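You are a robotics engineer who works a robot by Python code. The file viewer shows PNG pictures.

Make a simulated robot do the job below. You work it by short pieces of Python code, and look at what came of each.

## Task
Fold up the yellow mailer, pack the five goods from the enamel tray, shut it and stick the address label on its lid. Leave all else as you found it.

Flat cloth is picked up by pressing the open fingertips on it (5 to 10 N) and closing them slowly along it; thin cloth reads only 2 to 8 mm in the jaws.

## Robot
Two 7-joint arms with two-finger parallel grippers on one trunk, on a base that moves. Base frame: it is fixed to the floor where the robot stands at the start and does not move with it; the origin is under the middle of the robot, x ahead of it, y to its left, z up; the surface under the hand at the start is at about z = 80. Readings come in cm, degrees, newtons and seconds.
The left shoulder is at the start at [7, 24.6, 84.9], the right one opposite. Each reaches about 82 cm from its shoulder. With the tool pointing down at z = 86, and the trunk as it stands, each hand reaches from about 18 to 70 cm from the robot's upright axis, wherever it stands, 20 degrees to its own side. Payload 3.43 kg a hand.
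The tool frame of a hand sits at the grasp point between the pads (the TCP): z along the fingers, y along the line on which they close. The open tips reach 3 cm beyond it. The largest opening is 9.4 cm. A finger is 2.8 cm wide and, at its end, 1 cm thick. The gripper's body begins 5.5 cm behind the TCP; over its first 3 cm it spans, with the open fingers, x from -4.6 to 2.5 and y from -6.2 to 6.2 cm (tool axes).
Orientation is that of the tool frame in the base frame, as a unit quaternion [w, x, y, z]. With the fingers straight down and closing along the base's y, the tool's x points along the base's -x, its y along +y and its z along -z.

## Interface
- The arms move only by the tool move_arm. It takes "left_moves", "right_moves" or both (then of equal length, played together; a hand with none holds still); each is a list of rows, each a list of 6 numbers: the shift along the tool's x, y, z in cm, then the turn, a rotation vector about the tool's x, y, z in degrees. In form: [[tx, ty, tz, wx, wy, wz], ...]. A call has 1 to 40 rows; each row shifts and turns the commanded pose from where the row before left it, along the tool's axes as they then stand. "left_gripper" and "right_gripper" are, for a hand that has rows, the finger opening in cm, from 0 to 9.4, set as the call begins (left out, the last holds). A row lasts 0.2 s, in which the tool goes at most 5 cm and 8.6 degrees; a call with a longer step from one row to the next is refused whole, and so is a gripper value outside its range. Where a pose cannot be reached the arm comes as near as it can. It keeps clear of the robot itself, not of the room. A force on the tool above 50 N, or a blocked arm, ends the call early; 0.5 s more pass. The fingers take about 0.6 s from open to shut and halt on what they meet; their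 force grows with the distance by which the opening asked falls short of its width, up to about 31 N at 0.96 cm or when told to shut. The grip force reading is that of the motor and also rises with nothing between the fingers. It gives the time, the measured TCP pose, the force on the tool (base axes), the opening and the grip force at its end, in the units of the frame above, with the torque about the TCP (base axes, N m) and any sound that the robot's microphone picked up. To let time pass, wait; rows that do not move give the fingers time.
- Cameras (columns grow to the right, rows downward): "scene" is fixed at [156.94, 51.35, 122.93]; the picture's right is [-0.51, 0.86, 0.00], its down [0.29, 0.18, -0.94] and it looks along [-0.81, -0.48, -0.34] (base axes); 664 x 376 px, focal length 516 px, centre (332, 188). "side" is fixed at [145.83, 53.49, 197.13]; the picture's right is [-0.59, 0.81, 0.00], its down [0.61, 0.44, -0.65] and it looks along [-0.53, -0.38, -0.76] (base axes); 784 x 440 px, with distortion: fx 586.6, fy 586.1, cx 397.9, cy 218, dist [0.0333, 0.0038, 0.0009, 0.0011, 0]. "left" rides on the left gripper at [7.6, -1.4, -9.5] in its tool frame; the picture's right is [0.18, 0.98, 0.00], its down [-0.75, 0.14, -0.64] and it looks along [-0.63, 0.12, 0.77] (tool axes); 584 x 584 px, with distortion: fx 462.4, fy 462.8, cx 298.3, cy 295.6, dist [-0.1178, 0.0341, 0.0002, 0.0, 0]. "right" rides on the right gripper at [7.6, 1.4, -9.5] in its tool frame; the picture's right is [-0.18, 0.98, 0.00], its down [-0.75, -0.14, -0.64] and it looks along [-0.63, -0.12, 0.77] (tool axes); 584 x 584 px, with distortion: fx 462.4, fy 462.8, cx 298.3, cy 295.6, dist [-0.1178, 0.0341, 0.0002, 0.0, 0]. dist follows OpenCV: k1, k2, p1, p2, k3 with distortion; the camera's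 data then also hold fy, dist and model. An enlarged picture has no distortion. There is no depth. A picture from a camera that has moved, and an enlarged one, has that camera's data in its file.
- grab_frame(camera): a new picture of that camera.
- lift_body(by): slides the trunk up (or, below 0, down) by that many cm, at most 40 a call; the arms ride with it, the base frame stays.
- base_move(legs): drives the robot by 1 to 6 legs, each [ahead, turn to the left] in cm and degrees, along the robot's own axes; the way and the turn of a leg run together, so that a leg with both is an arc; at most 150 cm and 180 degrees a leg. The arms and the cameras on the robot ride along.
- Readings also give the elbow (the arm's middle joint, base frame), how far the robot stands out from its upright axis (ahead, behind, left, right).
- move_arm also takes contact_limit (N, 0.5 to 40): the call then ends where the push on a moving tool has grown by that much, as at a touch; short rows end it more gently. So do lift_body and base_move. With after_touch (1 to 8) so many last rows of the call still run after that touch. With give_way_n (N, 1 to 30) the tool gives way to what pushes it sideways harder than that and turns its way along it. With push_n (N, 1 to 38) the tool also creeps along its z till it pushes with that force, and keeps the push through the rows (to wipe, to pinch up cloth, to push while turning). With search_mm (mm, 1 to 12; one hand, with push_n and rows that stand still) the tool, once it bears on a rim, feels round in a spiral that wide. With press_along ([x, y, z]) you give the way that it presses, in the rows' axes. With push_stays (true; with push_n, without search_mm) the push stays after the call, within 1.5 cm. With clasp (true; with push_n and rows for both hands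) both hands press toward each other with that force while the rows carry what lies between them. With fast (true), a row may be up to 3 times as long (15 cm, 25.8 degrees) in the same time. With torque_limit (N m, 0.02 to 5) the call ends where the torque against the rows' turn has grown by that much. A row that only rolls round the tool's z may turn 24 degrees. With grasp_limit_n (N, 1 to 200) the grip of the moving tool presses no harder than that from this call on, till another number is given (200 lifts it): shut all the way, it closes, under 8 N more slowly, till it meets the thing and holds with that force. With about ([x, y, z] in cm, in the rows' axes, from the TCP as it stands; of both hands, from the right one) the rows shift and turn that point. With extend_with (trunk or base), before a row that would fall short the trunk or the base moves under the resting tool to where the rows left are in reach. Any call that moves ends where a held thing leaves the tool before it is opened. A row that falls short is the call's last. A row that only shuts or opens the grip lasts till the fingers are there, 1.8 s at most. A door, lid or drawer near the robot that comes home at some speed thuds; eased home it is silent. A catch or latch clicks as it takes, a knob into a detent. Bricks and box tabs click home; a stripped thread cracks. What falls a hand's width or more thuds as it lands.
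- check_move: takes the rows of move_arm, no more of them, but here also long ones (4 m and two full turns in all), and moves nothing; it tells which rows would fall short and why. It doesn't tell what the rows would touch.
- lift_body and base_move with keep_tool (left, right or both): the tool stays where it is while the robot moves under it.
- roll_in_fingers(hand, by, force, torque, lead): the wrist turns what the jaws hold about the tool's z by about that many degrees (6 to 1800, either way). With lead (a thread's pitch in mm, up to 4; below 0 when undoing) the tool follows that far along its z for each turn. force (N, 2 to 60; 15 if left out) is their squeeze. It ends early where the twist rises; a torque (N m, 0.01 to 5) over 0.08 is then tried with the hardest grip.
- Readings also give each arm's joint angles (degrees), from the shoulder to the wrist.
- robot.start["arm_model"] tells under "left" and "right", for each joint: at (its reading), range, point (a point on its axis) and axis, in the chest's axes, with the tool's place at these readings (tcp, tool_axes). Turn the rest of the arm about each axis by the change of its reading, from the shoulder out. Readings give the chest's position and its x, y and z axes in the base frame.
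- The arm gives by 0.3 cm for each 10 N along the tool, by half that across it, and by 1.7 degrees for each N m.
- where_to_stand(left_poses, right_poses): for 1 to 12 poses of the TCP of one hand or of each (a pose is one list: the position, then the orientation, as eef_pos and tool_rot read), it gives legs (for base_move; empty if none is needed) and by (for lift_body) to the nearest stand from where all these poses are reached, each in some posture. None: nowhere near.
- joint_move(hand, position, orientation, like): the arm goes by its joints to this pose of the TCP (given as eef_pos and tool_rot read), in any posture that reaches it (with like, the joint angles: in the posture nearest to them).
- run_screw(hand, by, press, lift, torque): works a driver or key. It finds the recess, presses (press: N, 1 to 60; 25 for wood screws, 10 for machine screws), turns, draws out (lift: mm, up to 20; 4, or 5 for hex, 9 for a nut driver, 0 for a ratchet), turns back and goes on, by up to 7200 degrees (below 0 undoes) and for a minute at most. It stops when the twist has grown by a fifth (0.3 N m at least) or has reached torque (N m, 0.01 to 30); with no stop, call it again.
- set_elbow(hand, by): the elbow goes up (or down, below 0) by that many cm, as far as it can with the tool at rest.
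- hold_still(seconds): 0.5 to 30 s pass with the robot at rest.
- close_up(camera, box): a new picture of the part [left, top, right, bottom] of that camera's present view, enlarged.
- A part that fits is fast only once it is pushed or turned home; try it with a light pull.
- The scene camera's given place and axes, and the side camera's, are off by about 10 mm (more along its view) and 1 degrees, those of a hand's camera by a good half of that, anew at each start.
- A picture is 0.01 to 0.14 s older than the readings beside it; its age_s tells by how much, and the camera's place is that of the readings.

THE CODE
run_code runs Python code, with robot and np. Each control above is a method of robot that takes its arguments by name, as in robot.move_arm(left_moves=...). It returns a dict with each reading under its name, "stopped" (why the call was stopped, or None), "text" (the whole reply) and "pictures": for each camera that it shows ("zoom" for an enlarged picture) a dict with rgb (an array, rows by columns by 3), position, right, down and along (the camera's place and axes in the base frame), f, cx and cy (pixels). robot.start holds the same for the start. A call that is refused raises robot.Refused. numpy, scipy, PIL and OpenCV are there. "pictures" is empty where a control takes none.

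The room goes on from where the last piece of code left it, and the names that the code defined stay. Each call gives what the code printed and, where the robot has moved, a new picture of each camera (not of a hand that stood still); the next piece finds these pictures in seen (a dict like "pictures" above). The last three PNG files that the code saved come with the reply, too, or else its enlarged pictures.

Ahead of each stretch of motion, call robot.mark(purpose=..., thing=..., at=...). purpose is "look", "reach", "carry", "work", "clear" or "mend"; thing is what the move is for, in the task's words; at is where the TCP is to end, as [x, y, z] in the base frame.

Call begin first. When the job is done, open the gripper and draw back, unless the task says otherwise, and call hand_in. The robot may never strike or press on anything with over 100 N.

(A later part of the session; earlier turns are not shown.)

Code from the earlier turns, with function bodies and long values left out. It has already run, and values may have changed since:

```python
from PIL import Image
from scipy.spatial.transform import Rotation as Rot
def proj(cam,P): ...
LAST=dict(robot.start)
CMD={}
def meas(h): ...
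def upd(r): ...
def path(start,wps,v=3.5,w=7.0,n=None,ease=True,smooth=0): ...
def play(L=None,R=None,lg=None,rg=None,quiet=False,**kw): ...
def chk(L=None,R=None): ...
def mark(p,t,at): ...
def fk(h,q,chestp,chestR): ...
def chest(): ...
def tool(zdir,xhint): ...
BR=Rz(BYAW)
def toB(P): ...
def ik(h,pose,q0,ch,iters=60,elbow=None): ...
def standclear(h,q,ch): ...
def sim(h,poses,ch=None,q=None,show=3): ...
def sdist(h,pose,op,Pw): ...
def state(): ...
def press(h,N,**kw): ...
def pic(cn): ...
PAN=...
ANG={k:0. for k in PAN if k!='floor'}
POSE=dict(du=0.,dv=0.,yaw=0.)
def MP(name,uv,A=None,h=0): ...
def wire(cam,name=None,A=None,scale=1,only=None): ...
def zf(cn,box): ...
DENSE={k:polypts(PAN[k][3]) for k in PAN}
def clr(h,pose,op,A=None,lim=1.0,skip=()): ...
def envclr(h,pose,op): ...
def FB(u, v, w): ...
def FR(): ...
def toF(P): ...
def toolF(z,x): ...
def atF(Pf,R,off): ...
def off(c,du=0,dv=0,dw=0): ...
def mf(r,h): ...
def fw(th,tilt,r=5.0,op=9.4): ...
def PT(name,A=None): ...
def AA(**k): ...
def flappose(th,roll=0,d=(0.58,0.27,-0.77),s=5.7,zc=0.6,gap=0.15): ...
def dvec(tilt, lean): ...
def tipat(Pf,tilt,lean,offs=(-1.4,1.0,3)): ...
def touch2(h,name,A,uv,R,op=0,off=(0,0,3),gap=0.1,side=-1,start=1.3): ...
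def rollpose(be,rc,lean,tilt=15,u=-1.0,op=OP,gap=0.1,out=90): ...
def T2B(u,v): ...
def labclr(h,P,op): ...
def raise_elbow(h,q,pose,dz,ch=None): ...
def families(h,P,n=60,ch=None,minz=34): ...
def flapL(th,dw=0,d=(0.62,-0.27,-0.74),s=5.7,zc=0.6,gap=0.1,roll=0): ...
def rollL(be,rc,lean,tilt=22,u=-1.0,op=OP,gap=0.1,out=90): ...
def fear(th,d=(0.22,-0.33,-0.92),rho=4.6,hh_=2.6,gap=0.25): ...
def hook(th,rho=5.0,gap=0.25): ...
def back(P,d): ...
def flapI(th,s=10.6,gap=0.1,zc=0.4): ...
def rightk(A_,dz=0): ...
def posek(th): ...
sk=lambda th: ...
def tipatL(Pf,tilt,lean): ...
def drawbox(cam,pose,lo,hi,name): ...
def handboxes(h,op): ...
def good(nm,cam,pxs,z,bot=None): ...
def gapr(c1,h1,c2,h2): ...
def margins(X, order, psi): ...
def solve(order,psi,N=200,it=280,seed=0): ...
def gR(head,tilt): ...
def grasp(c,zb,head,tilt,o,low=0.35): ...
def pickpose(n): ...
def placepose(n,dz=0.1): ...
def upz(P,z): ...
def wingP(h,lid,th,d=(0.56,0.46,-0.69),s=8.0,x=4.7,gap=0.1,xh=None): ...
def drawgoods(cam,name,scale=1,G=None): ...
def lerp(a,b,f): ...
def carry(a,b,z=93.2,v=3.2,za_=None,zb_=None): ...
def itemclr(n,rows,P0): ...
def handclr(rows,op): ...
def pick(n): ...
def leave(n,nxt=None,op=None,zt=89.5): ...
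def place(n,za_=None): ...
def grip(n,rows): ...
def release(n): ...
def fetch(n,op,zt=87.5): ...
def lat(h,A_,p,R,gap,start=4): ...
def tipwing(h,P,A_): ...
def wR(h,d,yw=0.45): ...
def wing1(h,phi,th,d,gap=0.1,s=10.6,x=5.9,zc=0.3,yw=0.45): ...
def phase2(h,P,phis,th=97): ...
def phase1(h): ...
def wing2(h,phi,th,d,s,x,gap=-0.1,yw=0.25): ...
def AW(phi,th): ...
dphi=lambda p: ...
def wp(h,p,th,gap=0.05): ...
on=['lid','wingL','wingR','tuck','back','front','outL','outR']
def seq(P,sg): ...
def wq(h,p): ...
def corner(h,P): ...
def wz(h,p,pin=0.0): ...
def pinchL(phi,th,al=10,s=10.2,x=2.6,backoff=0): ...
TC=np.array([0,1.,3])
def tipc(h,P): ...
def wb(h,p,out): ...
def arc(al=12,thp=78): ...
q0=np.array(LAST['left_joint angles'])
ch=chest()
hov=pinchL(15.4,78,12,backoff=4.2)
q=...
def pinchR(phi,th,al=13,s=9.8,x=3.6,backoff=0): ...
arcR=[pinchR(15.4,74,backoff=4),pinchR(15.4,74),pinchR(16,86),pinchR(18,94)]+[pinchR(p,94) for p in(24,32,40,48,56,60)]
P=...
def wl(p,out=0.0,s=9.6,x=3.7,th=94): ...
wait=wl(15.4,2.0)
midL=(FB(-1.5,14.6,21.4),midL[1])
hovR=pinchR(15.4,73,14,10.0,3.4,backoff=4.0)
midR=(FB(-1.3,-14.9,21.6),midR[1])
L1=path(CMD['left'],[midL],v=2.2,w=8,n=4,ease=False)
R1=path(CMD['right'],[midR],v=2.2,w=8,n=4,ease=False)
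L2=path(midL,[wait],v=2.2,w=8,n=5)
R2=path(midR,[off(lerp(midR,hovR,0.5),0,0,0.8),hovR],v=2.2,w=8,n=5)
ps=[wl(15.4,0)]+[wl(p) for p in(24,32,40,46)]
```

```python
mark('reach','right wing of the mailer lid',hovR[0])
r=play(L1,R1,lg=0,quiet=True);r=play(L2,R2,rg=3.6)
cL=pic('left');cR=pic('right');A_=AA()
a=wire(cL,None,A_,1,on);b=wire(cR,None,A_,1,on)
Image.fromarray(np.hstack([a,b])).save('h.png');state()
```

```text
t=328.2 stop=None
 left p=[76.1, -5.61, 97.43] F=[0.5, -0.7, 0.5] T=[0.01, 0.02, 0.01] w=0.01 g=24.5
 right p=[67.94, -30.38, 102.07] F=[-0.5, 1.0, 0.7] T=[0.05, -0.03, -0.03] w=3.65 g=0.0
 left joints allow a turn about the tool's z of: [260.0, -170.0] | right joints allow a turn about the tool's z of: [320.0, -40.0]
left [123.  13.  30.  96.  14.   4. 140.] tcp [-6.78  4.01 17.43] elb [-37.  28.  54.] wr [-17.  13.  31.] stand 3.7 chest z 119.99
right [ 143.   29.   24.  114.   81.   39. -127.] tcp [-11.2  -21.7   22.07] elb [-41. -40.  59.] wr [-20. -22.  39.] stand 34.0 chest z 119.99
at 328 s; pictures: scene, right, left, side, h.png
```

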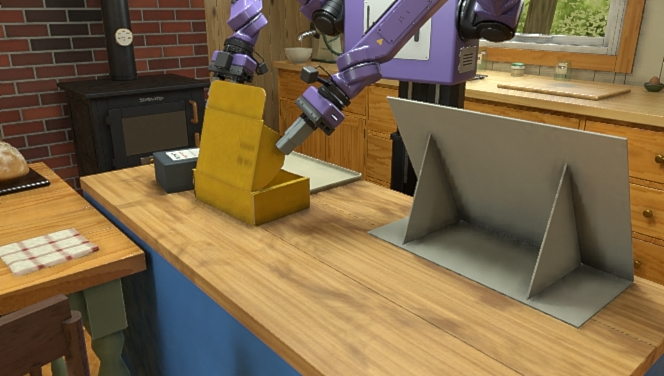

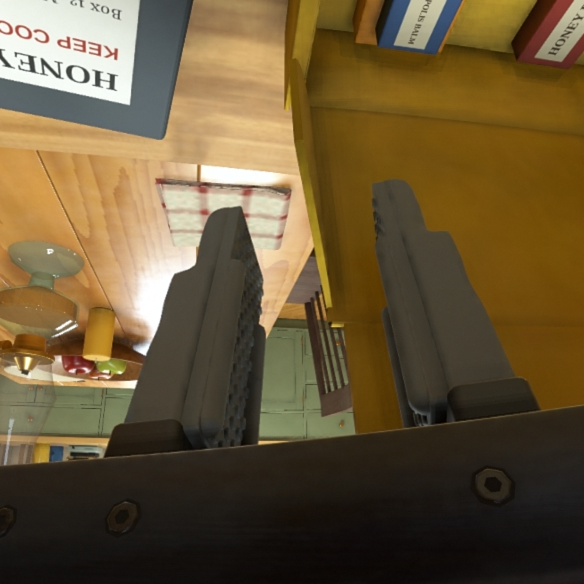

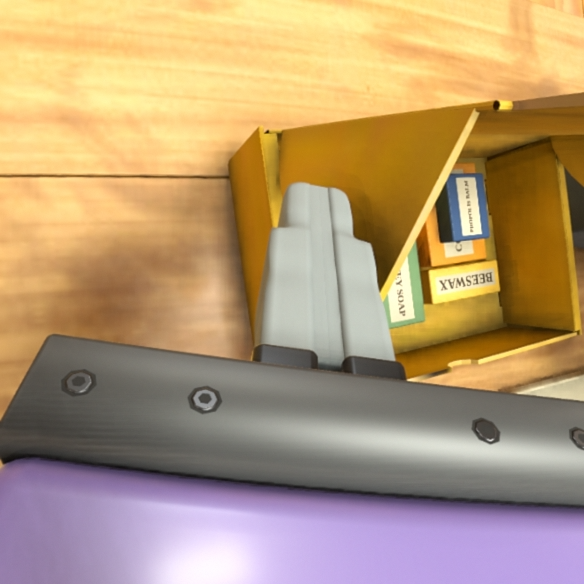

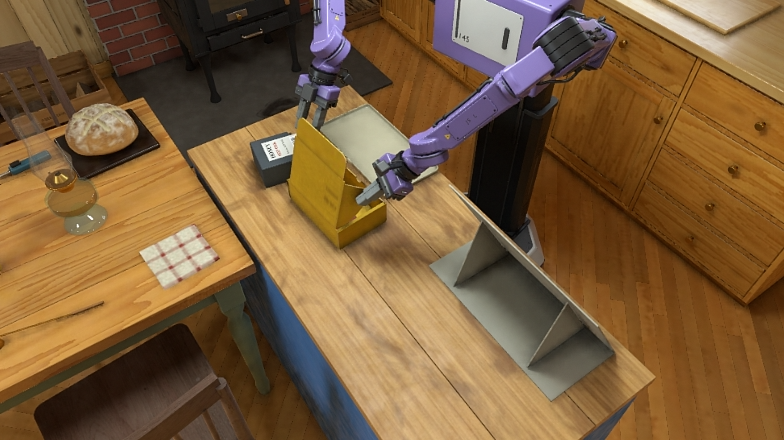

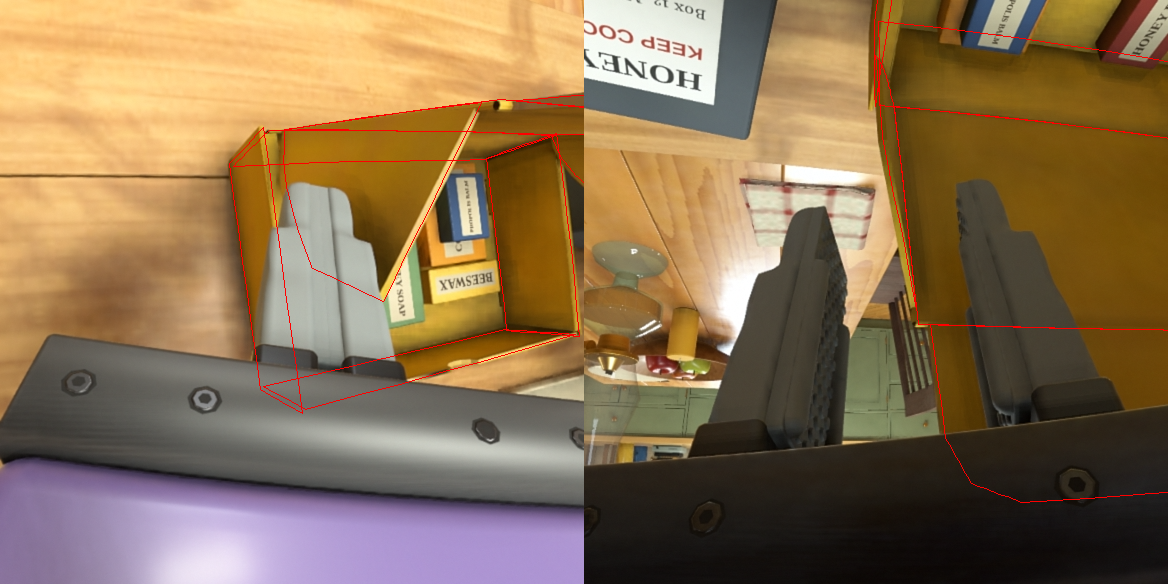

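```python
pR=lambda p,th,b=0: pinchR(p,th,14,10.0,3.4,backoff=b)
g=pR(15.4,72.5);print(clr('right',g,3.6,AA(),1.3))
mark('reach','right wing of the mailer lid',g[0])
r=play(None,path(CMD['right'],[g],v=1.4),quiet=True)
r=play(None,[g],rg=0,grasp_limit_n=20)
print(mf(r,'right'))
cR=pic('right');b=wire(cR,'h.png',AA(),1,on)
```

```text
{'tuck': ('motor', 1.3)}
t=330.8 stop=None
 right p=[69.83, -30.52, 98.59] F=[-0.8, -1.1, 1.6] T=[-0.06, -0.09, -0.03] w=0.23 g=19.9
 right joints allow a turn about the tool's z of: [320.0, -50.0]
[-0.44 -0.27  0.47]
at 331 s; pictures: scene, right, side, h.png
```

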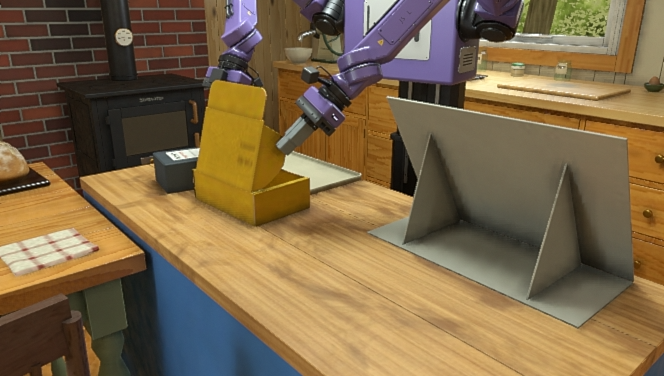

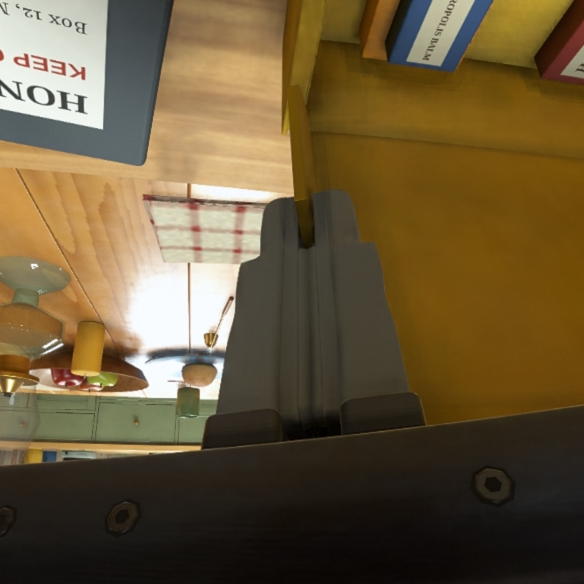

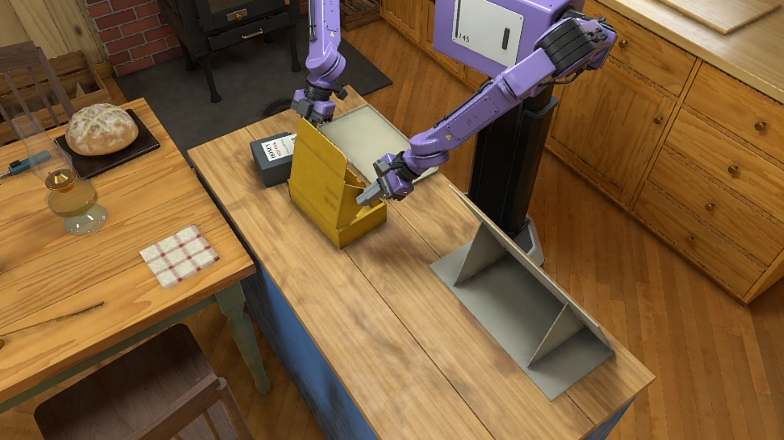

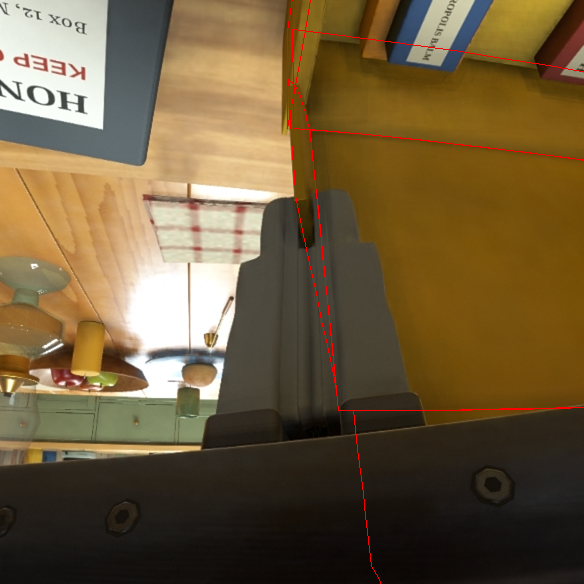

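```python
sq=[(15.4,75,1.5),(15.6,80.5,1.0),(16,86.5,0.5),(17,91.5,0.15),(19,94,0),(22,94,0),(26,94,0),(30,94,0),(34,94,0),(38,94,0),(41.5,94,0),(44,94,0),(45.5,94,0),(46,94,0),(46,94,0),(46,94,0)]
bl=[wl(p,o_,th=96) for p,t,o_ in sq];br=[pR(p,t) for p,t,o_ in sq]
print(chk(bl,br),clr('left',bl[-1],0,AW(46,95),1.2),clr('right',br[-1],0.6,AW(46,94),1.2,skip=('wingR',)))
sim('left',bl,show=4)
mark('work','mailer lid with its wings',br[-1][0])
r=play(bl,br)
print(mf(r,'left'),mf(r,'right'),toF(meas('left')[0])-toF(bl[-1][0]),toF(meas('right')[0])-toF(br[-1][0]))
cL=pic('left');cR=pic('right');A_=AW(46,94)
a=wire(cL,None,A_,1,on);b=wire(cR,None,A_,1,on)
Image.fromarray(np.hstack([a,b])).save('h.png');state()
```

```text
every row is in reach {'wingL': ('fp0', -0.04)} {'tuck': ('motor', 0.86)}
3 [123.  10.  31.  96.  15.   7. 141.] err 0.00 stand 5.5 elb [-36.  27.  53.] wr [-18.  11.  30.] d 46.1
7 [118.  16.  35. 101.   6.  18. 137.] err 0.00 stand 5.5 elb [-36.  30.  51.] wr [-21.  11.  28.] d 44.2
11 [111.  21.  39. 104.  -5.  28. 134.] err 0.01 stand 5.5 elb [-36.  32.  48.] wr [-23.  11.  24.] d 43.1
15 [109.  22.  39. 105.  -6.  29. 134.] err 0.00 stand 5.5 elb [-35.  32.  47.] wr [-23.  11.  24.] d 43.0
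t=334.9 stop=None
 left p=[72.14, -6.56, 92.72] F=[-0.1, 1.2, 0.3] T=[0.03, 0.02, 0.01] w=0.01 g=23.8
 right p=[65.52, -27.78, 93.25] F=[1.1, 0.3, 1.2] T=[-0.18, -0.12, -0.09] w=0.23 g=19.4
 left joints allow a turn about the tool's z of: [140.0, -170.0] | right joints allow a turn about the tool's z of: [310.0, -70.0]
[ 0.22  0.67 -0.03] [ 1.23 -0.18  2.41] [0.19 0.26 0.08] [ 0.1  -0.08  0.09]
left [109.  23.  41. 105.  -4.  28. 130.] tcp [-10.56   2.48  12.72] elb [-36.  33.  47.] wr [-23.  11.  24.] stand 5.3 chest z 119.79
right [124.  12.  20. 124.   2.  77. -44.] tcp [-13.98 -19.48  13.25] elb [-33. -31.  53.] wr [-30. -17.  23.] stand 31.6 chest z 119.79
at 335 s; pictures: scene, right, left, side, h.png
```

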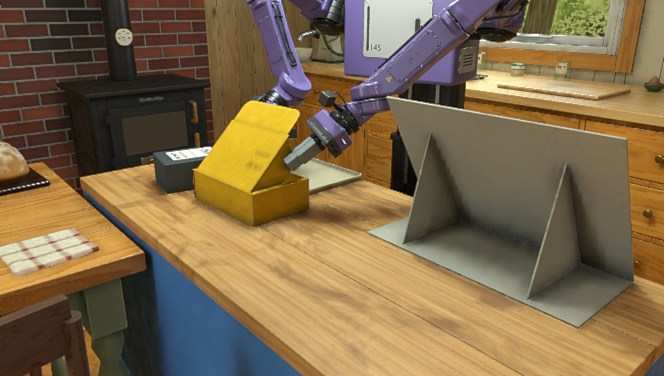

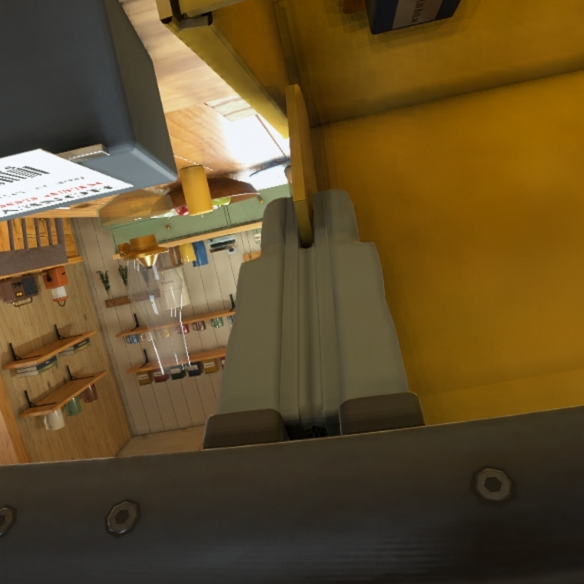

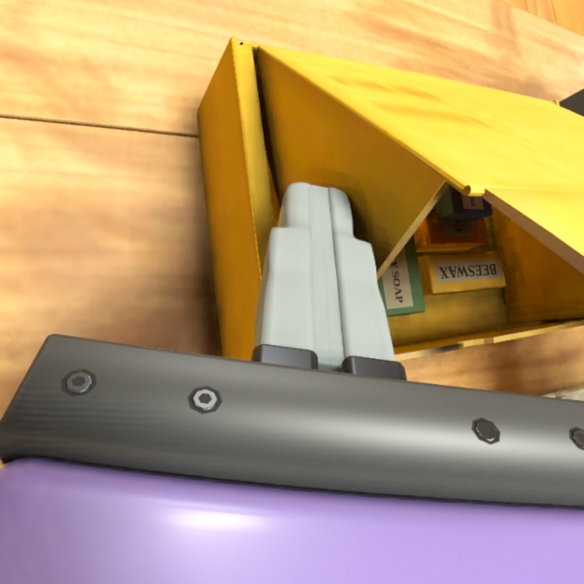

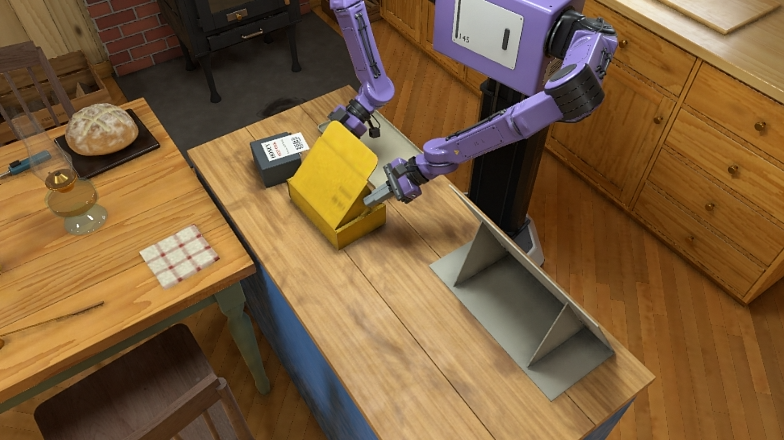

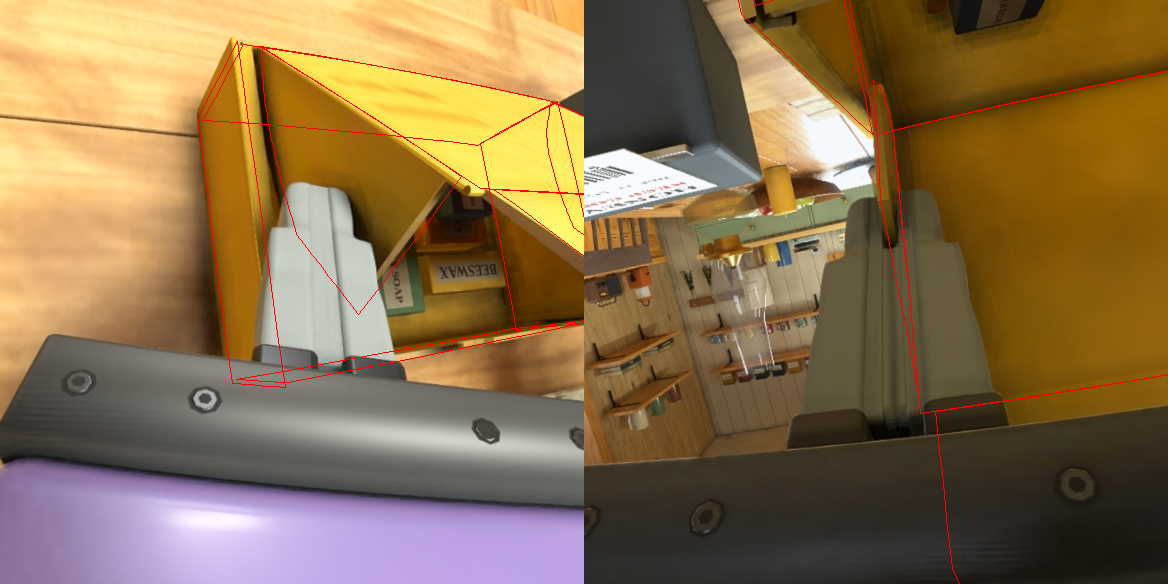

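```python
ANG.update(lid=46,wingL=90,wingR=94)
print([ (k,np.round(toF(MP(k,PAN[k][3])),2).tolist()) for k in('outL','spL','front')])
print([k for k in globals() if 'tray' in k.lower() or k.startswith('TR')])
Rh=toolF((0.38,-0.47,-0.80),(1,0.1,0))
def hold(u0=-0.5,v0=11.5,gap=0.0):
    P=atF((u0,v0,10),Rh,(0,0,3));W=np.vstack([MP(k,DENSE[k]) for k in('outL','spL')])
    for i in range(50):
        d=min(sdist('left',P,0,W).values())-gap
        if abs(d)<0.01:break
        P=off(P,0,0,-0.9*d)
    return P
H0=hold(v0=11.75);print(toF(H0[0]),toF(H0[0]+H0[1][:,2]*3))
for ph,tk in((36,1),(45,30),(50,70),(58,100),(64,105),(80,95),(90,90)): print(ph,clr('left',H0,0,AA(lid=ph,tuck=tk,wingL=88),2.0,skip=('outL','spL','inL','efL','ebL')))
Lp=path(CMD['left'],[off(lerp(CMD['left'],H0,0.25),0,1.2,0.4),off(H0,0,0.15,0.9),off(H0,0,0,0.35)],v=1.5,w=6,n=9)
Rp_=[pR(p,t) for p,t in((46.5,94),(47.8,93.5),(49.6,93),(51.6,92.5),(53.6,92),(55.4,91.5),(56.8,91),(57.7,91),(58,91))]
for i,(a,b) in enumerate(zip(Lp,Rp_)): print(i,clr('left',a,0,AW(46+1.5*i,88),0.7),clr('right',b,0.6,AW(46.5+1.45*i,92),0.9,skip=('wingR',)),envclr('right',b,0.6))
sim('left',Lp);print(chk(Lp,Rp_))
```

```text
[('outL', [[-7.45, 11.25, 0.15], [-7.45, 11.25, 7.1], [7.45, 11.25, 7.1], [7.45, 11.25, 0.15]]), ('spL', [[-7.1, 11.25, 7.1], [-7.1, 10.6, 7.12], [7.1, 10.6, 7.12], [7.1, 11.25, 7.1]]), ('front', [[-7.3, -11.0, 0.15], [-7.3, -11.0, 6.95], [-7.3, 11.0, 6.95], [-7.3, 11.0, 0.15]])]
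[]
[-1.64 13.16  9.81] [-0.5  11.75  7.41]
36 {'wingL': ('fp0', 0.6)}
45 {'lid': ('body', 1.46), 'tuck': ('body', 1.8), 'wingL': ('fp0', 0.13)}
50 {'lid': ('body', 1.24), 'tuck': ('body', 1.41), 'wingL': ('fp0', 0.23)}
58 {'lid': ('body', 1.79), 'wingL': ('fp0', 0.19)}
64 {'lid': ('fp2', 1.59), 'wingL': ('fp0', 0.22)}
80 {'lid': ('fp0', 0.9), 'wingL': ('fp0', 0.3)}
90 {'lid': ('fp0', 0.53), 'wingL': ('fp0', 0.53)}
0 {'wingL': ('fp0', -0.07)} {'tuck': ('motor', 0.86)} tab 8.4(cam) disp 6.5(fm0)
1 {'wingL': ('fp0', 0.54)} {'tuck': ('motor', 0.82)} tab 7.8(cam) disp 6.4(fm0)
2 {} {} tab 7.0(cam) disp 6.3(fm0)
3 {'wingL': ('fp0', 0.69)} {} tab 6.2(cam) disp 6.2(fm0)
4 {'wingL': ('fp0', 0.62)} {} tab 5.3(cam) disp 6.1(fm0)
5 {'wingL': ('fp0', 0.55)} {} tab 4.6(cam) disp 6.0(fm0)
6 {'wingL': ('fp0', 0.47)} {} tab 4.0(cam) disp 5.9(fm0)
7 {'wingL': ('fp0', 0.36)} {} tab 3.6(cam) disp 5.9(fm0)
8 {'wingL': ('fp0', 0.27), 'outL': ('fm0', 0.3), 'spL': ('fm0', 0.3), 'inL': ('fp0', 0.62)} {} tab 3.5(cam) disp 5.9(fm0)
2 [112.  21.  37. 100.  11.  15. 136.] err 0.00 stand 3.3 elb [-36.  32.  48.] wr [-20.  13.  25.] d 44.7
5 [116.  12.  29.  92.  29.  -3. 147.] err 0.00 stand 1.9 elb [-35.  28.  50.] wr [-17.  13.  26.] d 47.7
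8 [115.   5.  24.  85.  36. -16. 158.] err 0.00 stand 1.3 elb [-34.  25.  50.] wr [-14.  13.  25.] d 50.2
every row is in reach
at 335 s; pictures: scene, side
```

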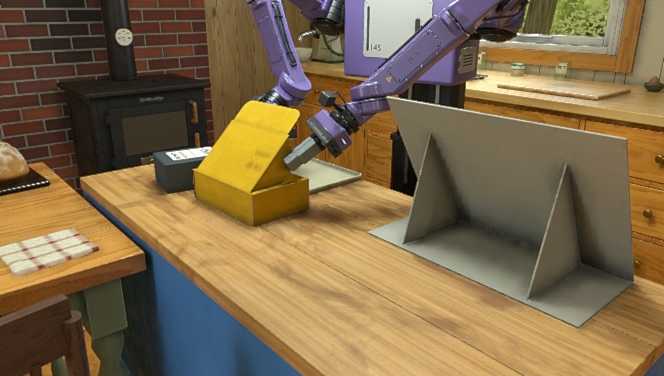

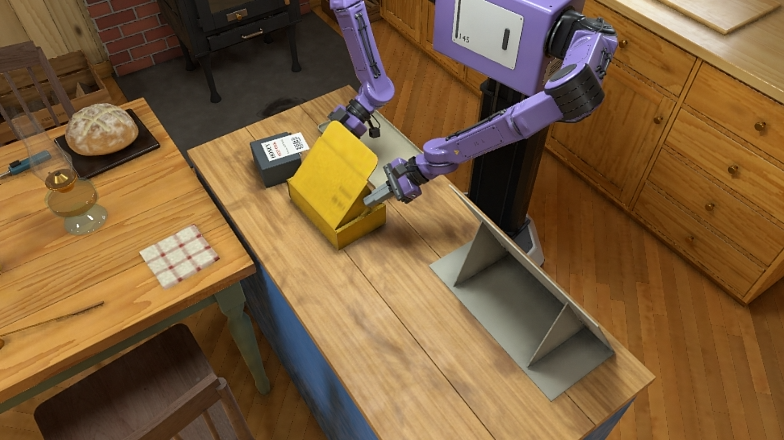

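```python
SW=[AA(lid=ph,tuck=tk,wingL=88) for ph,tk in((34,1),(40,10),(45,30),(48,50),(50,70),(58,100),(64,105),(80,95))]
WS=np.vstack([MP(k,DENSE[k],A) for A in SW for k in('lid','tuck')]);WS=WS[toF(WS)[:,1]>8]
WW=np.vstack([MP('wingL',DENSE['wingL'],A) for A in SW])
q00=LAST['left_joint angles']
for u0 in(-3,0,3):
  for zu in(0.3,0.45,0.6):
    for zv in(0.38,0.45):
      for yw in(-0.35,0.0):
        Rh=toolF((zu,-zv,-np.sqrt(1-zu*zu-zv*zv)),(1,yw,0));H=hold(u0,11.6)
        q=q00
        for P in path(CMD['left'],[H],n=4): q,e,_=ik('left',P,q,chest())
        s=sdist('left',H,0,WS);n=min(s,key=s.get)
        print(u0,zu,zv,yw,np.round(q),'e%.1f'%e,'stand',standclear('left',q,chest()),n,round(s[n],1),'wing %.2f'%min(sdist('left',H,0,WW).values()))
```

```text
-3 0.3 0.38 -0.35 [120.  -2.  19.  88.  29. -19. 147.] e0.0 stand 3.9 body 0.3 wing 0.07
-3 0.3 0.38 0.0 [121.  -6.  16.  87.  42. -21. 157.] e0.0 stand 4.0 body 0.3 wing 0.13
-3 0.3 0.45 -0.35 [117.   4.  24.  87.  25. -19. 146.] e0.0 stand 2.1 fp0 0.5 wing 0.16
-3 0.3 0.45 0.0 [118.   1.  20.  87.  38. -21. 156.] e0.0 stand 2.2 fp0 0.9 wing 0.16
-3 0.45 0.38 -0.35 [118.   6.  26.  95.  22.  -0. 136.] e0.0 stand 4.1 fp0 0.3 wing 0.10
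-3 0.45 0.38 0.0 [118.   6.  26.  95.  35.  -0. 144.] e0.0 stand 4.1 body 0.4 wing 0.09
-3 0.45 0.45 -0.35 [115.  13.  30.  95.  16.  -1. 137.] e0.0 stand 2.4 fp0 0.4 wing 0.19
-3 0.45 0.45 0.0 [115.  13.  30.  95.  29.  -1. 145.] e0.0 stand 2.4 fp0 0.8 wing 0.12
-3 0.6 0.38 -0.35 [113.  17.  34. 102.   5.  19. 130.] e0.0 stand 4.7 fp0 0.4 wing 0.15
-3 0.6 0.38 0.0 [109.  21.  39. 102.  15.  20. 138.] e0.0 stand 4.5 fp1 0.6 wing 0.00
-3 0.6 0.45 -0.35 [107.  24.  39. 101.  -1.  17. 132.] e0.0 stand 3.1 fp0 0.5 wing 0.28
-3 0.6 0.45 0.0 [104.  27.  43. 101.   9.  17. 141.] e0.0 stand 3.0 fp0 0.8 wing 0.05
0 0.3 0.38 -0.35 [117.  -5.  18.  78.  30. -25. 151.] e0.0 stand 4.0 body -0.1 wing 0.08
0 0.3 0.38 0.0 [118.  -9.  13.  79.  43. -27. 162.] e0.0 stand 4.3 body -0.0 wing 0.12
0 0.3 0.45 -0.35 [114.   2.  22.  78.  26. -25. 150.] e0.0 stand 2.1 fp0 0.3 wing 0.18
0 0.3 0.45 0.0 [115.  -2.  18.  78.  39. -27. 161.] e0.0 stand 2.4 fp0 0.7 wing 0.15
0 0.45 0.38 -0.35 [116.   3.  25.  87.  24.  -6. 139.] e0.0 stand 3.4 body 0.2 wing 0.17
0 0.45 0.38 0.0 [117.   2.  23.  87.  37.  -7. 148.] e0.0 stand 3.5 body 0.2 wing 0.09
0 0.45 0.45 -0.35 [113.  10.  30.  87.  19.  -7. 140.] e0.0 stand 1.5 fp0 0.4 wing 0.24
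0 0.45 0.45 0.0 [113.   9.  28.  87.  32.  -7. 148.] e0.0 stand 1.6 fp0 0.6 wing 0.08
0 0.6 0.38 -0.35 [111.  14.  34.  94.   8.  13. 131.] e0.0 stand 3.4 body 0.3 wing 0.23
0 0.6 0.38 0.0 [109.  17.  37.  94.  19.  15. 140.] e0.0 stand 3.3 body 0.5 wing -0.01
0 0.6 0.45 -0.35 [106.  21.  39.  94.   2.  12. 134.] e0.0 stand 1.8 fp0 0.5 wing 0.31
0 0.6 0.45 0.0 [104.  23.  43.  94.  13.  12. 142.] e0.0 stand 1.7 fp0 0.5 wing 0.01
3 0.3 0.38 -0.35 [112.  -7.  16.  68.  30. -32. 155.] e0.0 stand 4.4 body -0.1 wing -0.16
3 0.3 0.38 0.0 [113. -11.  11.  68.  43. -33. 168.] e0.0 stand 4.7 body -0.1 wing -0.19
3 0.3 0.45 -0.35 [110.  -1.  21.  68.  27. -31. 154.] e0.0 stand 2.5 fp0 0.5 wing 0.27
3 0.3 0.45 0.0 [111.  -5.  16.  68.  39. -33. 167.] e0.0 stand 2.9 body 0.5 wing 0.20
3 0.45 0.38 -0.35 [114.  -0.  23.  78.  25. -12. 143.] e0.0 stand 3.3 body -0.1 wing -0.17
3 0.45 0.38 0.0 [114.  -3.  20.  78.  39. -14. 153.] e0.0 stand 3.5 body -0.2 wing -0.25
3 0.45 0.45 -0.35 [110.   6.  28.  78.  20. -13. 143.] e0.0 stand 1.2 fp0 0.4 wing 0.33
3 0.45 0.45 0.0 [111.   4.  25.  78.  34. -14. 153.] e0.0 stand 1.4 body 0.3 wing 0.10
3 0.6 0.38 -0.35 [109.  10.  33.  86.  11.   8. 133.] e0.0 stand 2.5 body -0.1 wing -0.10
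3 0.6 0.38 0.0 [108.  12.  35.  86.  23.   9. 142.] e0.0 stand 2.3 body 0.0 wing -0.13
3 0.6 0.45 -0.35 [104.  17.  40.  86.   5.   6. 135.] e0.0 stand 0.7 fp0 0.5 wing 0.37
3 0.6 0.45 0.0 [103.  18.  41.  86.  17.   6. 144.] e0.0 stand 0.6 fp0 0.3 wing 0.04
at 335 s; pictures: none, as the robot has not moved
```

```python
zu,zv=0.5,0.42
Rh=toolF((zu,-zv,-np.sqrt(1-zu*zu-zv*zv)),(1,-0.2,0));H0=off(hold(-3,11.6),0,-0.15,0)
Lp=path(CMD['left'],[off(lerp(CMD['left'],H0,0.3),0,0.9,0.3),off(H0,0,0.1,0.9),off(H0,0,0,0.35)],v=1.5,w=6,n=9)
sim('left',Lp)
mark('work','mailer lid with its wings',Rp_[-1][0])
r=play(Lp+[Lp[-1]]*2,Rp_)
print(mf(r,'left'),mf(r,'right'),toF(meas('left')[0])-toF(Lp[-1][0]),toF(meas('right')[0])-toF(Rp_[-1][0]))
cL=pic('left');cR=pic('right');A_=AA(lid=58,wingL=88,wingR=91)
a=wire(cL,None,A_,1,on+['spL']);b=wire(cR,None,A_,1,on)
Image.fromarray(np.hstack([a,b])).save('h.png');state()
zl=zf('left',[220,120,420,320]);Image.fromarray(np.hstack([zl['rgb'],wire(zl,None,A_,1,on+['spL'])])).save('h2.png')
```

```text
2 [111.  22.  38. 103.   4.  20. 132.] err 0.00 stand 4.3 elb [-36.  32.  48.] wr [-22.  12.  24.] d 43.5
5 [115.  17.  34. 100.  14.  11. 136.] err 0.00 stand 3.8 elb [-35.  30.  49.] wr [-21.  12.  25.] d 44.7
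8 [115.  14.  32.  98.  19.   6. 139.] err 0.00 stand 3.5 elb [-35.  29.  50.] wr [-20.  12.  25.] d 45.6
t=337.2 stop=None
 left p=[71.64, -5.84, 90.52] F=[1.3, -0.2, 0.1] T=[-0.02, -0.01, -0.03] w=0.01 g=24.4
 right p=[64.53, -27.68, 90.65] F=[0.5, -1.7, 2.1] T=[0.01, -0.09, -0.01] w=0.23 g=19.3
 left joints allow a turn about the tool's z of: [260.0, -170.0] | right joints allow a turn about the tool's z of: [280.0, -60.0]
[-0.06 -0.42 -0.27] [ 0.6  -0.53  2.1 ] [0.02 0.07 0.18] [ 0.1  -0.03  0.16]
left [115.  14.  31.  98.  19.   6. 138.] tcp [-11.16   3.12  10.52] elb [-35.  29.  50.] wr [-20.  12.  25.] stand 3.5 chest z 119.79
right [114.  -0.  15. 120. -10.  98. -40.] tcp [-14.97 -19.53  10.65] elb [-32. -25.  49.] wr [-33. -18.  16.] stand 32.1 chest z 119.79
at 337 s; pictures: scene, right, left, side, h.png, h2.png
```

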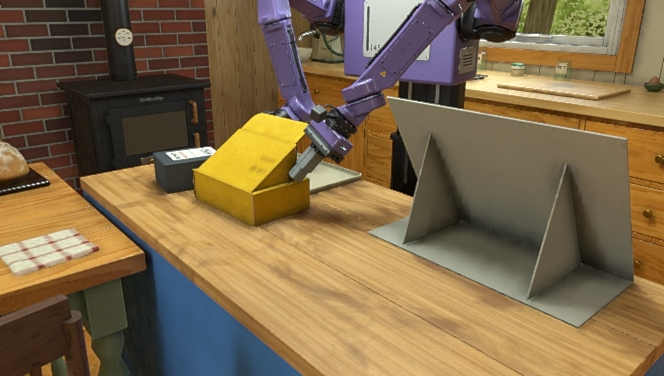

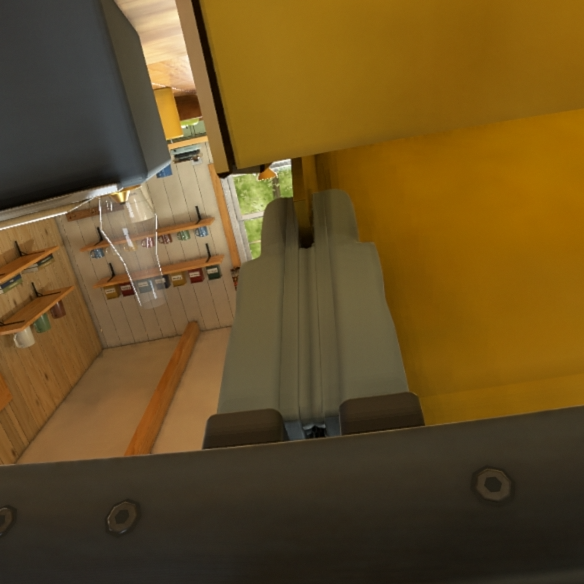

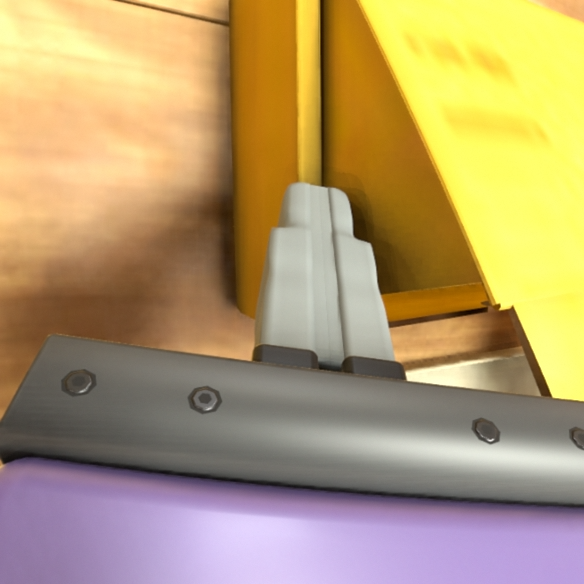

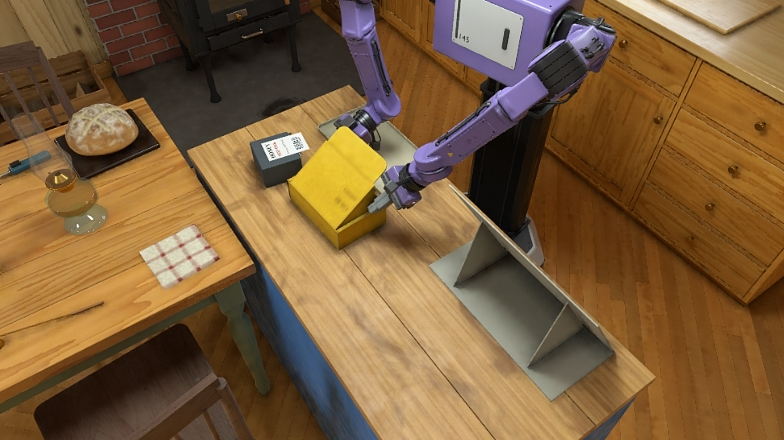

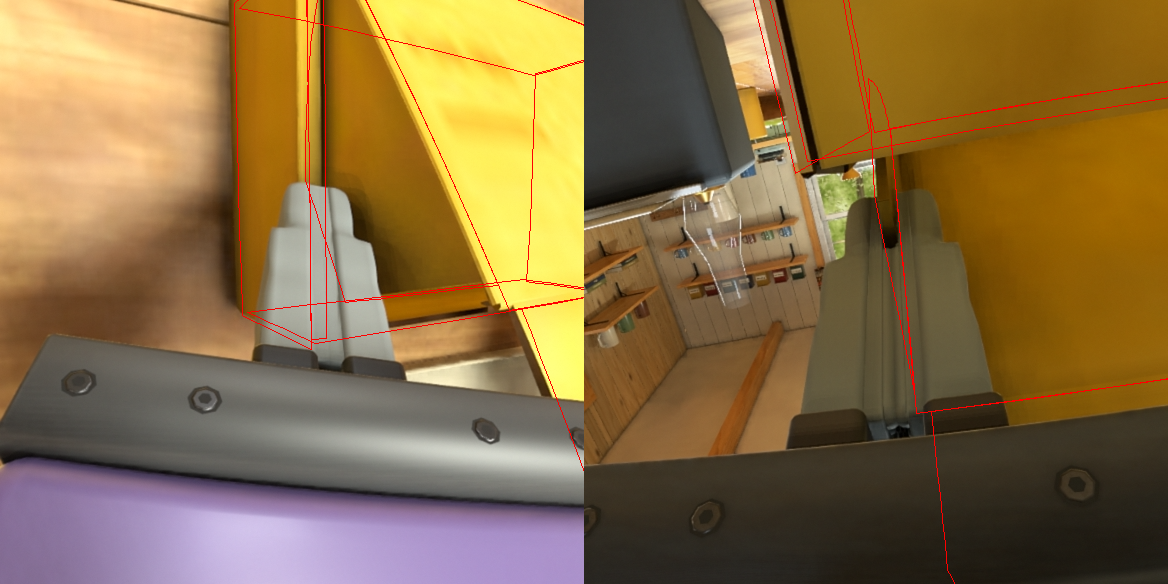

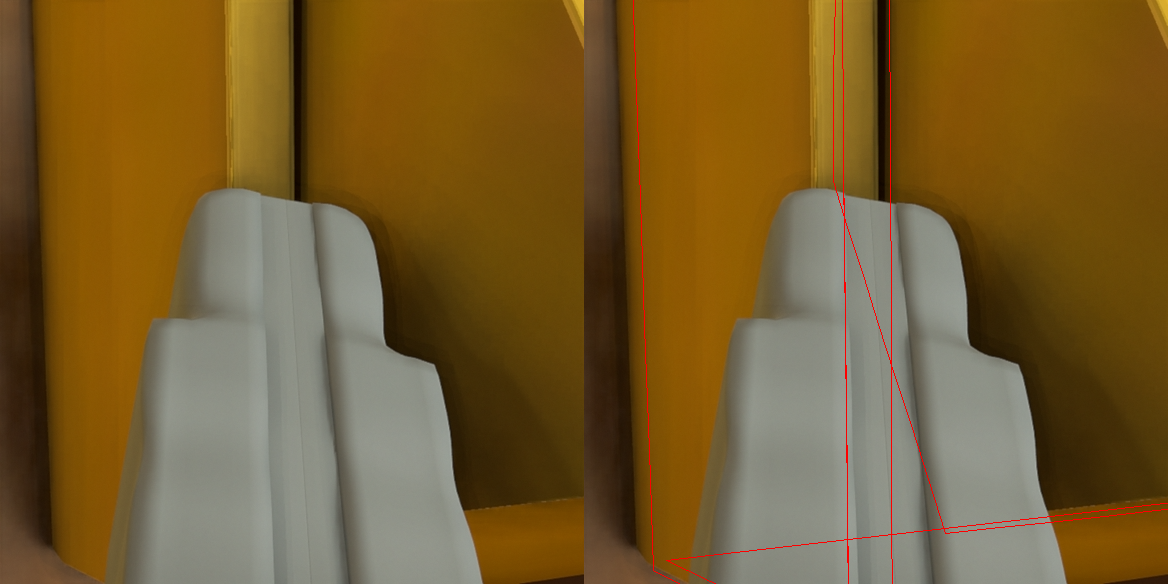

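```python
mark('work','hold the mailer by its left wall',H0[0])
r=play([off(H0,0,0.02,0.05),off(H0,0,0.03,-0.15)],None,quiet=True,contact_limit=4)
print(r['stopped'],mf(r,'left'),toF(meas('left')[0])-toF(H0[0]))
r=press('left',10);print(mf(r,'left'),toF(meas('left')[0])-toF(H0[0]))
Rb=[pR(p,t) for p,t in((57,90.5),(54.5,89.5),(51,89),(47.5,88.5),(44.5,88.5),(43,88.5),(42.5,88.5),(42.5,88.5),(42.5,88.5))]
mark('clear','right wing of the mailer lid',Rb[-1][0])
r=play(None,Rb);print(mf(r,'right'),r.get('left_ft_force'))
cL=pic('left');cR=pic('right');A_=AA(lid=42.5,wingL=88,wingR=89)
a=wire(cL,None,A_,1,on+['spL']);b=wire(cR,None,A_,1,on)
Image.fromarray(np.hstack([a,b])).save('h.png')
```

```text
None [-0.12  0.07  1.8 ] [-0.    0.2   0.01]
t=338.7 stop=None
 left p=[71.68, -5.71, 89.94] F=[-0.4, 1.0, 6.8] T=[-0.08, 0.01, -0.01] w=0.01 g=24.6
 left joints allow a turn about the tool's z of: [260.0, -170.0]
[-0.62  0.09  5.12] [ 0.03  0.21 -0.05]
t=340.6 stop=None
 right p=[65.59, -28.14, 94.0] F=[1.2, -0.3, -0.7] T=[-0.04, 0.35, -0.07] w=0.2 g=19.2
 right joints allow a turn about the tool's z of: [320.0, -70.0]
[0.43 0.47 0.22] [1.3, 2.4, 11.5]
at 341 s; pictures: scene, right, left, side, h.png
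```

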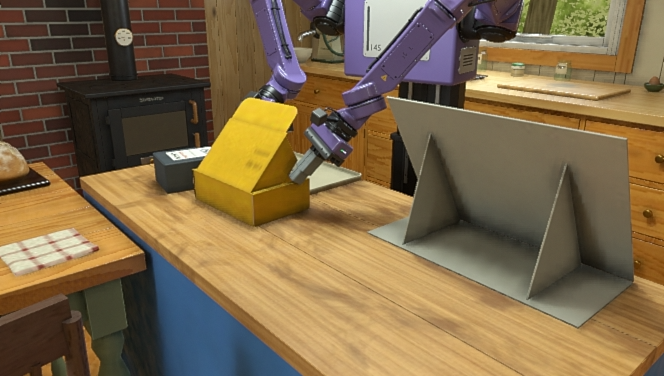

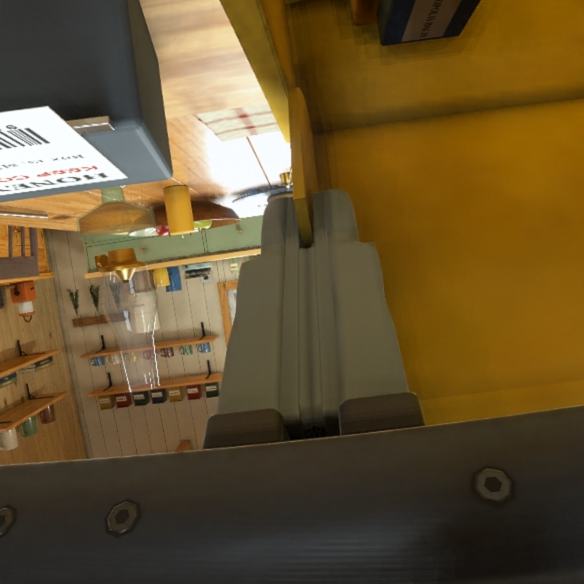

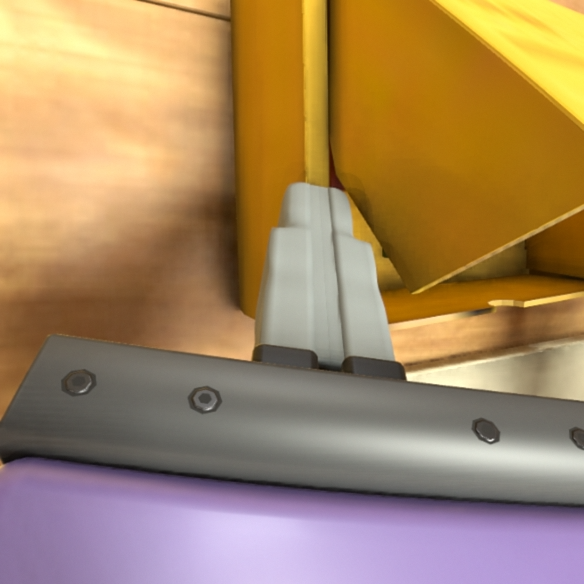

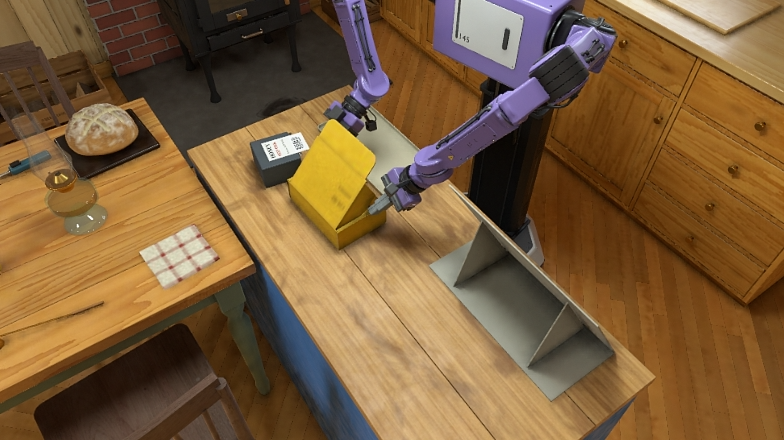

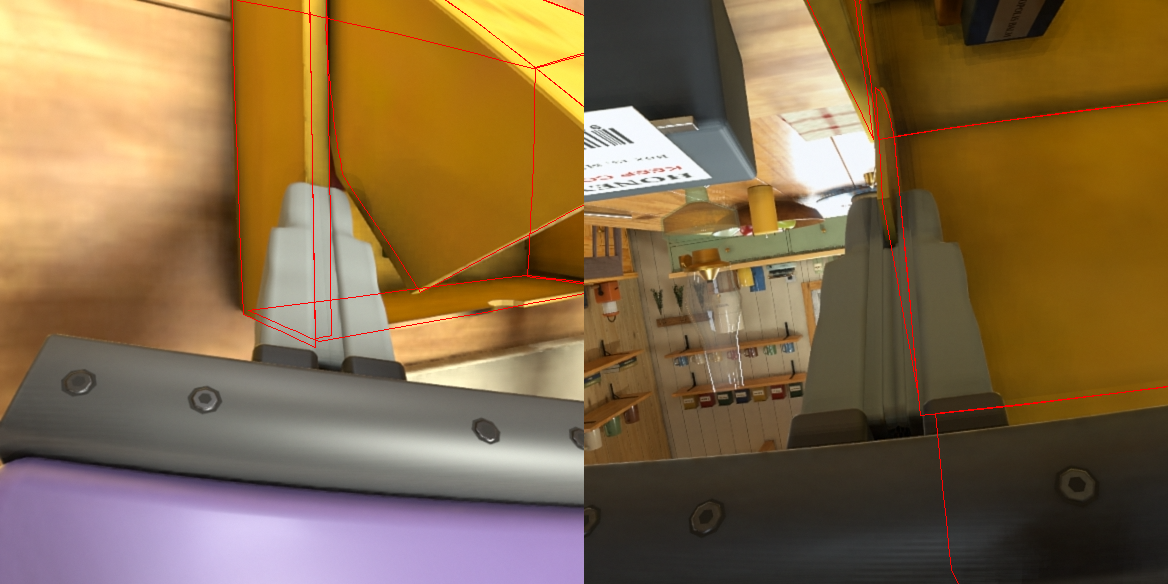

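```python
r=upd(robot.hold_still(seconds=0.6));print(r['text'])
for h in('left','right'): print(mf(r,h),FR().T@np.array(r[h+'_wrist_torque']),toF(meas(h)[0]))
print(toF(CMD['right'][0]),np.degrees(Rot.from_matrix(meas('right')[1]@CMD['right'][1].T).as_rotvec())@FR())
```

```text
time: 341.2
left_eef_pos: [71.7, -5.71, 89.91]
left_tool_rot: [0.249, 0.924, -0.158, 0.245]
left_ft_force: [0.7, 1.7, 10.7]
left_mean force: [0.55, 1.57, 10.27]
left_still pressing with: 10
left_wrist_torque: [-0.11, -0.01, -0.02]
left_gripper_width: 0.01
left_grasp_force: 24.4
left_joint angles: [113.7, 14.9, 32.0, 97.2, 18.7, 5.4, 137.1]
left_elbow: [51.92, 23.23, 129.01]
right_eef_pos: [65.59, -28.14, 94.02]
right_tool_rot: [0.463, 0.101, 0.878, -0.065]
right_ft_force: [-0.1, 0.7, 0.0]
right_mean force: [0.24, 0.78, 0.06]
right_wrist_torque: [-0.07, 0.36, -0.05]
right_gripper_width: 0.2
right_grasp_force: 18.8
right_joint angles: [127.6, 12.7, 19.3, 124.5, 7.4, 67.8, -48.2]
right_elbow: [43.55, -36.96, 135.22]
trunk travel left (down, up): [-78.0, 6.0]
robot x, y, heading: [15.31, -3.97, -5.4]
stands out: [60.8, 27.2, 37.7, 36.5]
chest position: [14.96, -3.84, 119.87]
chest axes: [[0.9956, -0.0937, 0.0005], [0.0937, 0.9956, -0.0002], [-0.0005, 0.0002, 1.0]]
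[ 0.13  1.66 10.27] [-0.1  -0.04 -0.02] [-4.45 12.92  9.91]
[0.03 0.82 0.06] [-0.16  0.33 -0.05] [ -4.59 -10.32  14.02]
[ -4.46 -10.31  13.88] [-0.18  0.74  0.03]
at 341 s; pictures: scene, side
```

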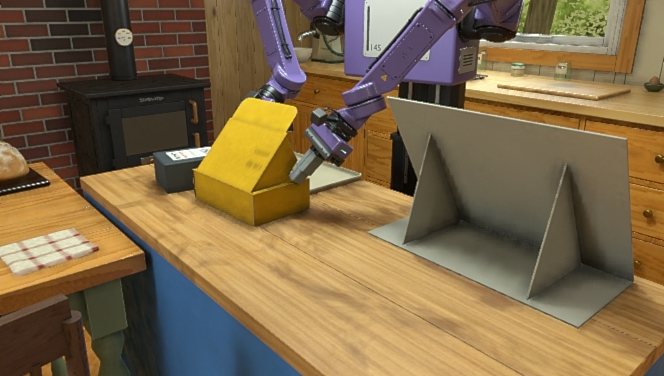

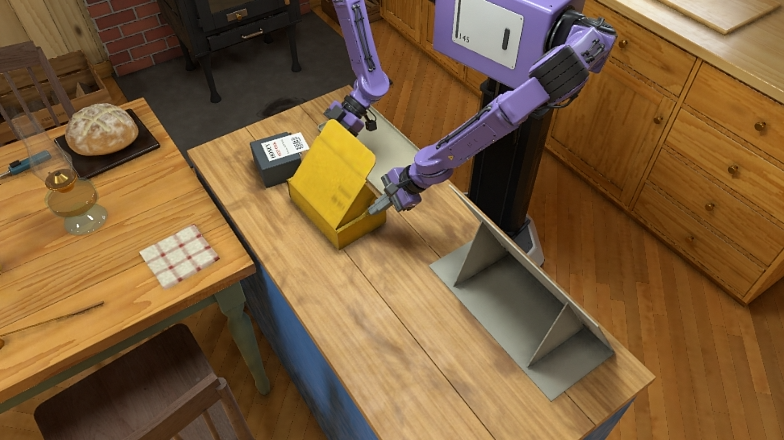

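```python
zr=zf('right',[235,50,355,170]);zl=zf('left',[280,90,400,210])
Image.fromarray(np.hstack([np.clip(zr['rgb']*2.0,0,255).astype(np.uint8),zl['rgb']])).save('h2.png')
cS=pic('side');p=proj(cS,[MP('floor',(0,0))[0]])[0]
z=zf('side',[int(p[0]-70),int(p[1]-100),int(p[0]+70),int(p[1]+45)]);Image.fromarray(wire(z,None,A_,1,on)).save('zs.png')
cC=pic('scene');p=proj(cC,[MP('floor',(0,0))[0]])[0]
z2=zf('scene',[int(p[0]-80),int(p[1]-120),int(p[0]+100),int(p[1]+30)]);Image.fromarray(z2['rgb']).save('zc.png')
print(clr('right',meas('right'),0.6,A_,1.5),clr('left',meas('left'),0,A_,1.5))
```

```text
{'tuck': ('motor', 0.92), 'wingR': ('fp0', 0.23)} {'efL': ('fp0', 0.52), 'wingL': ('fp0', 0.39), 'outL': ('fp0', -0.03), 'spL': ('fp0', -0.02), 'inL': ('fp0', 0.2)}
at 341 s; pictures: h2.png, zs.png, zc.png
```

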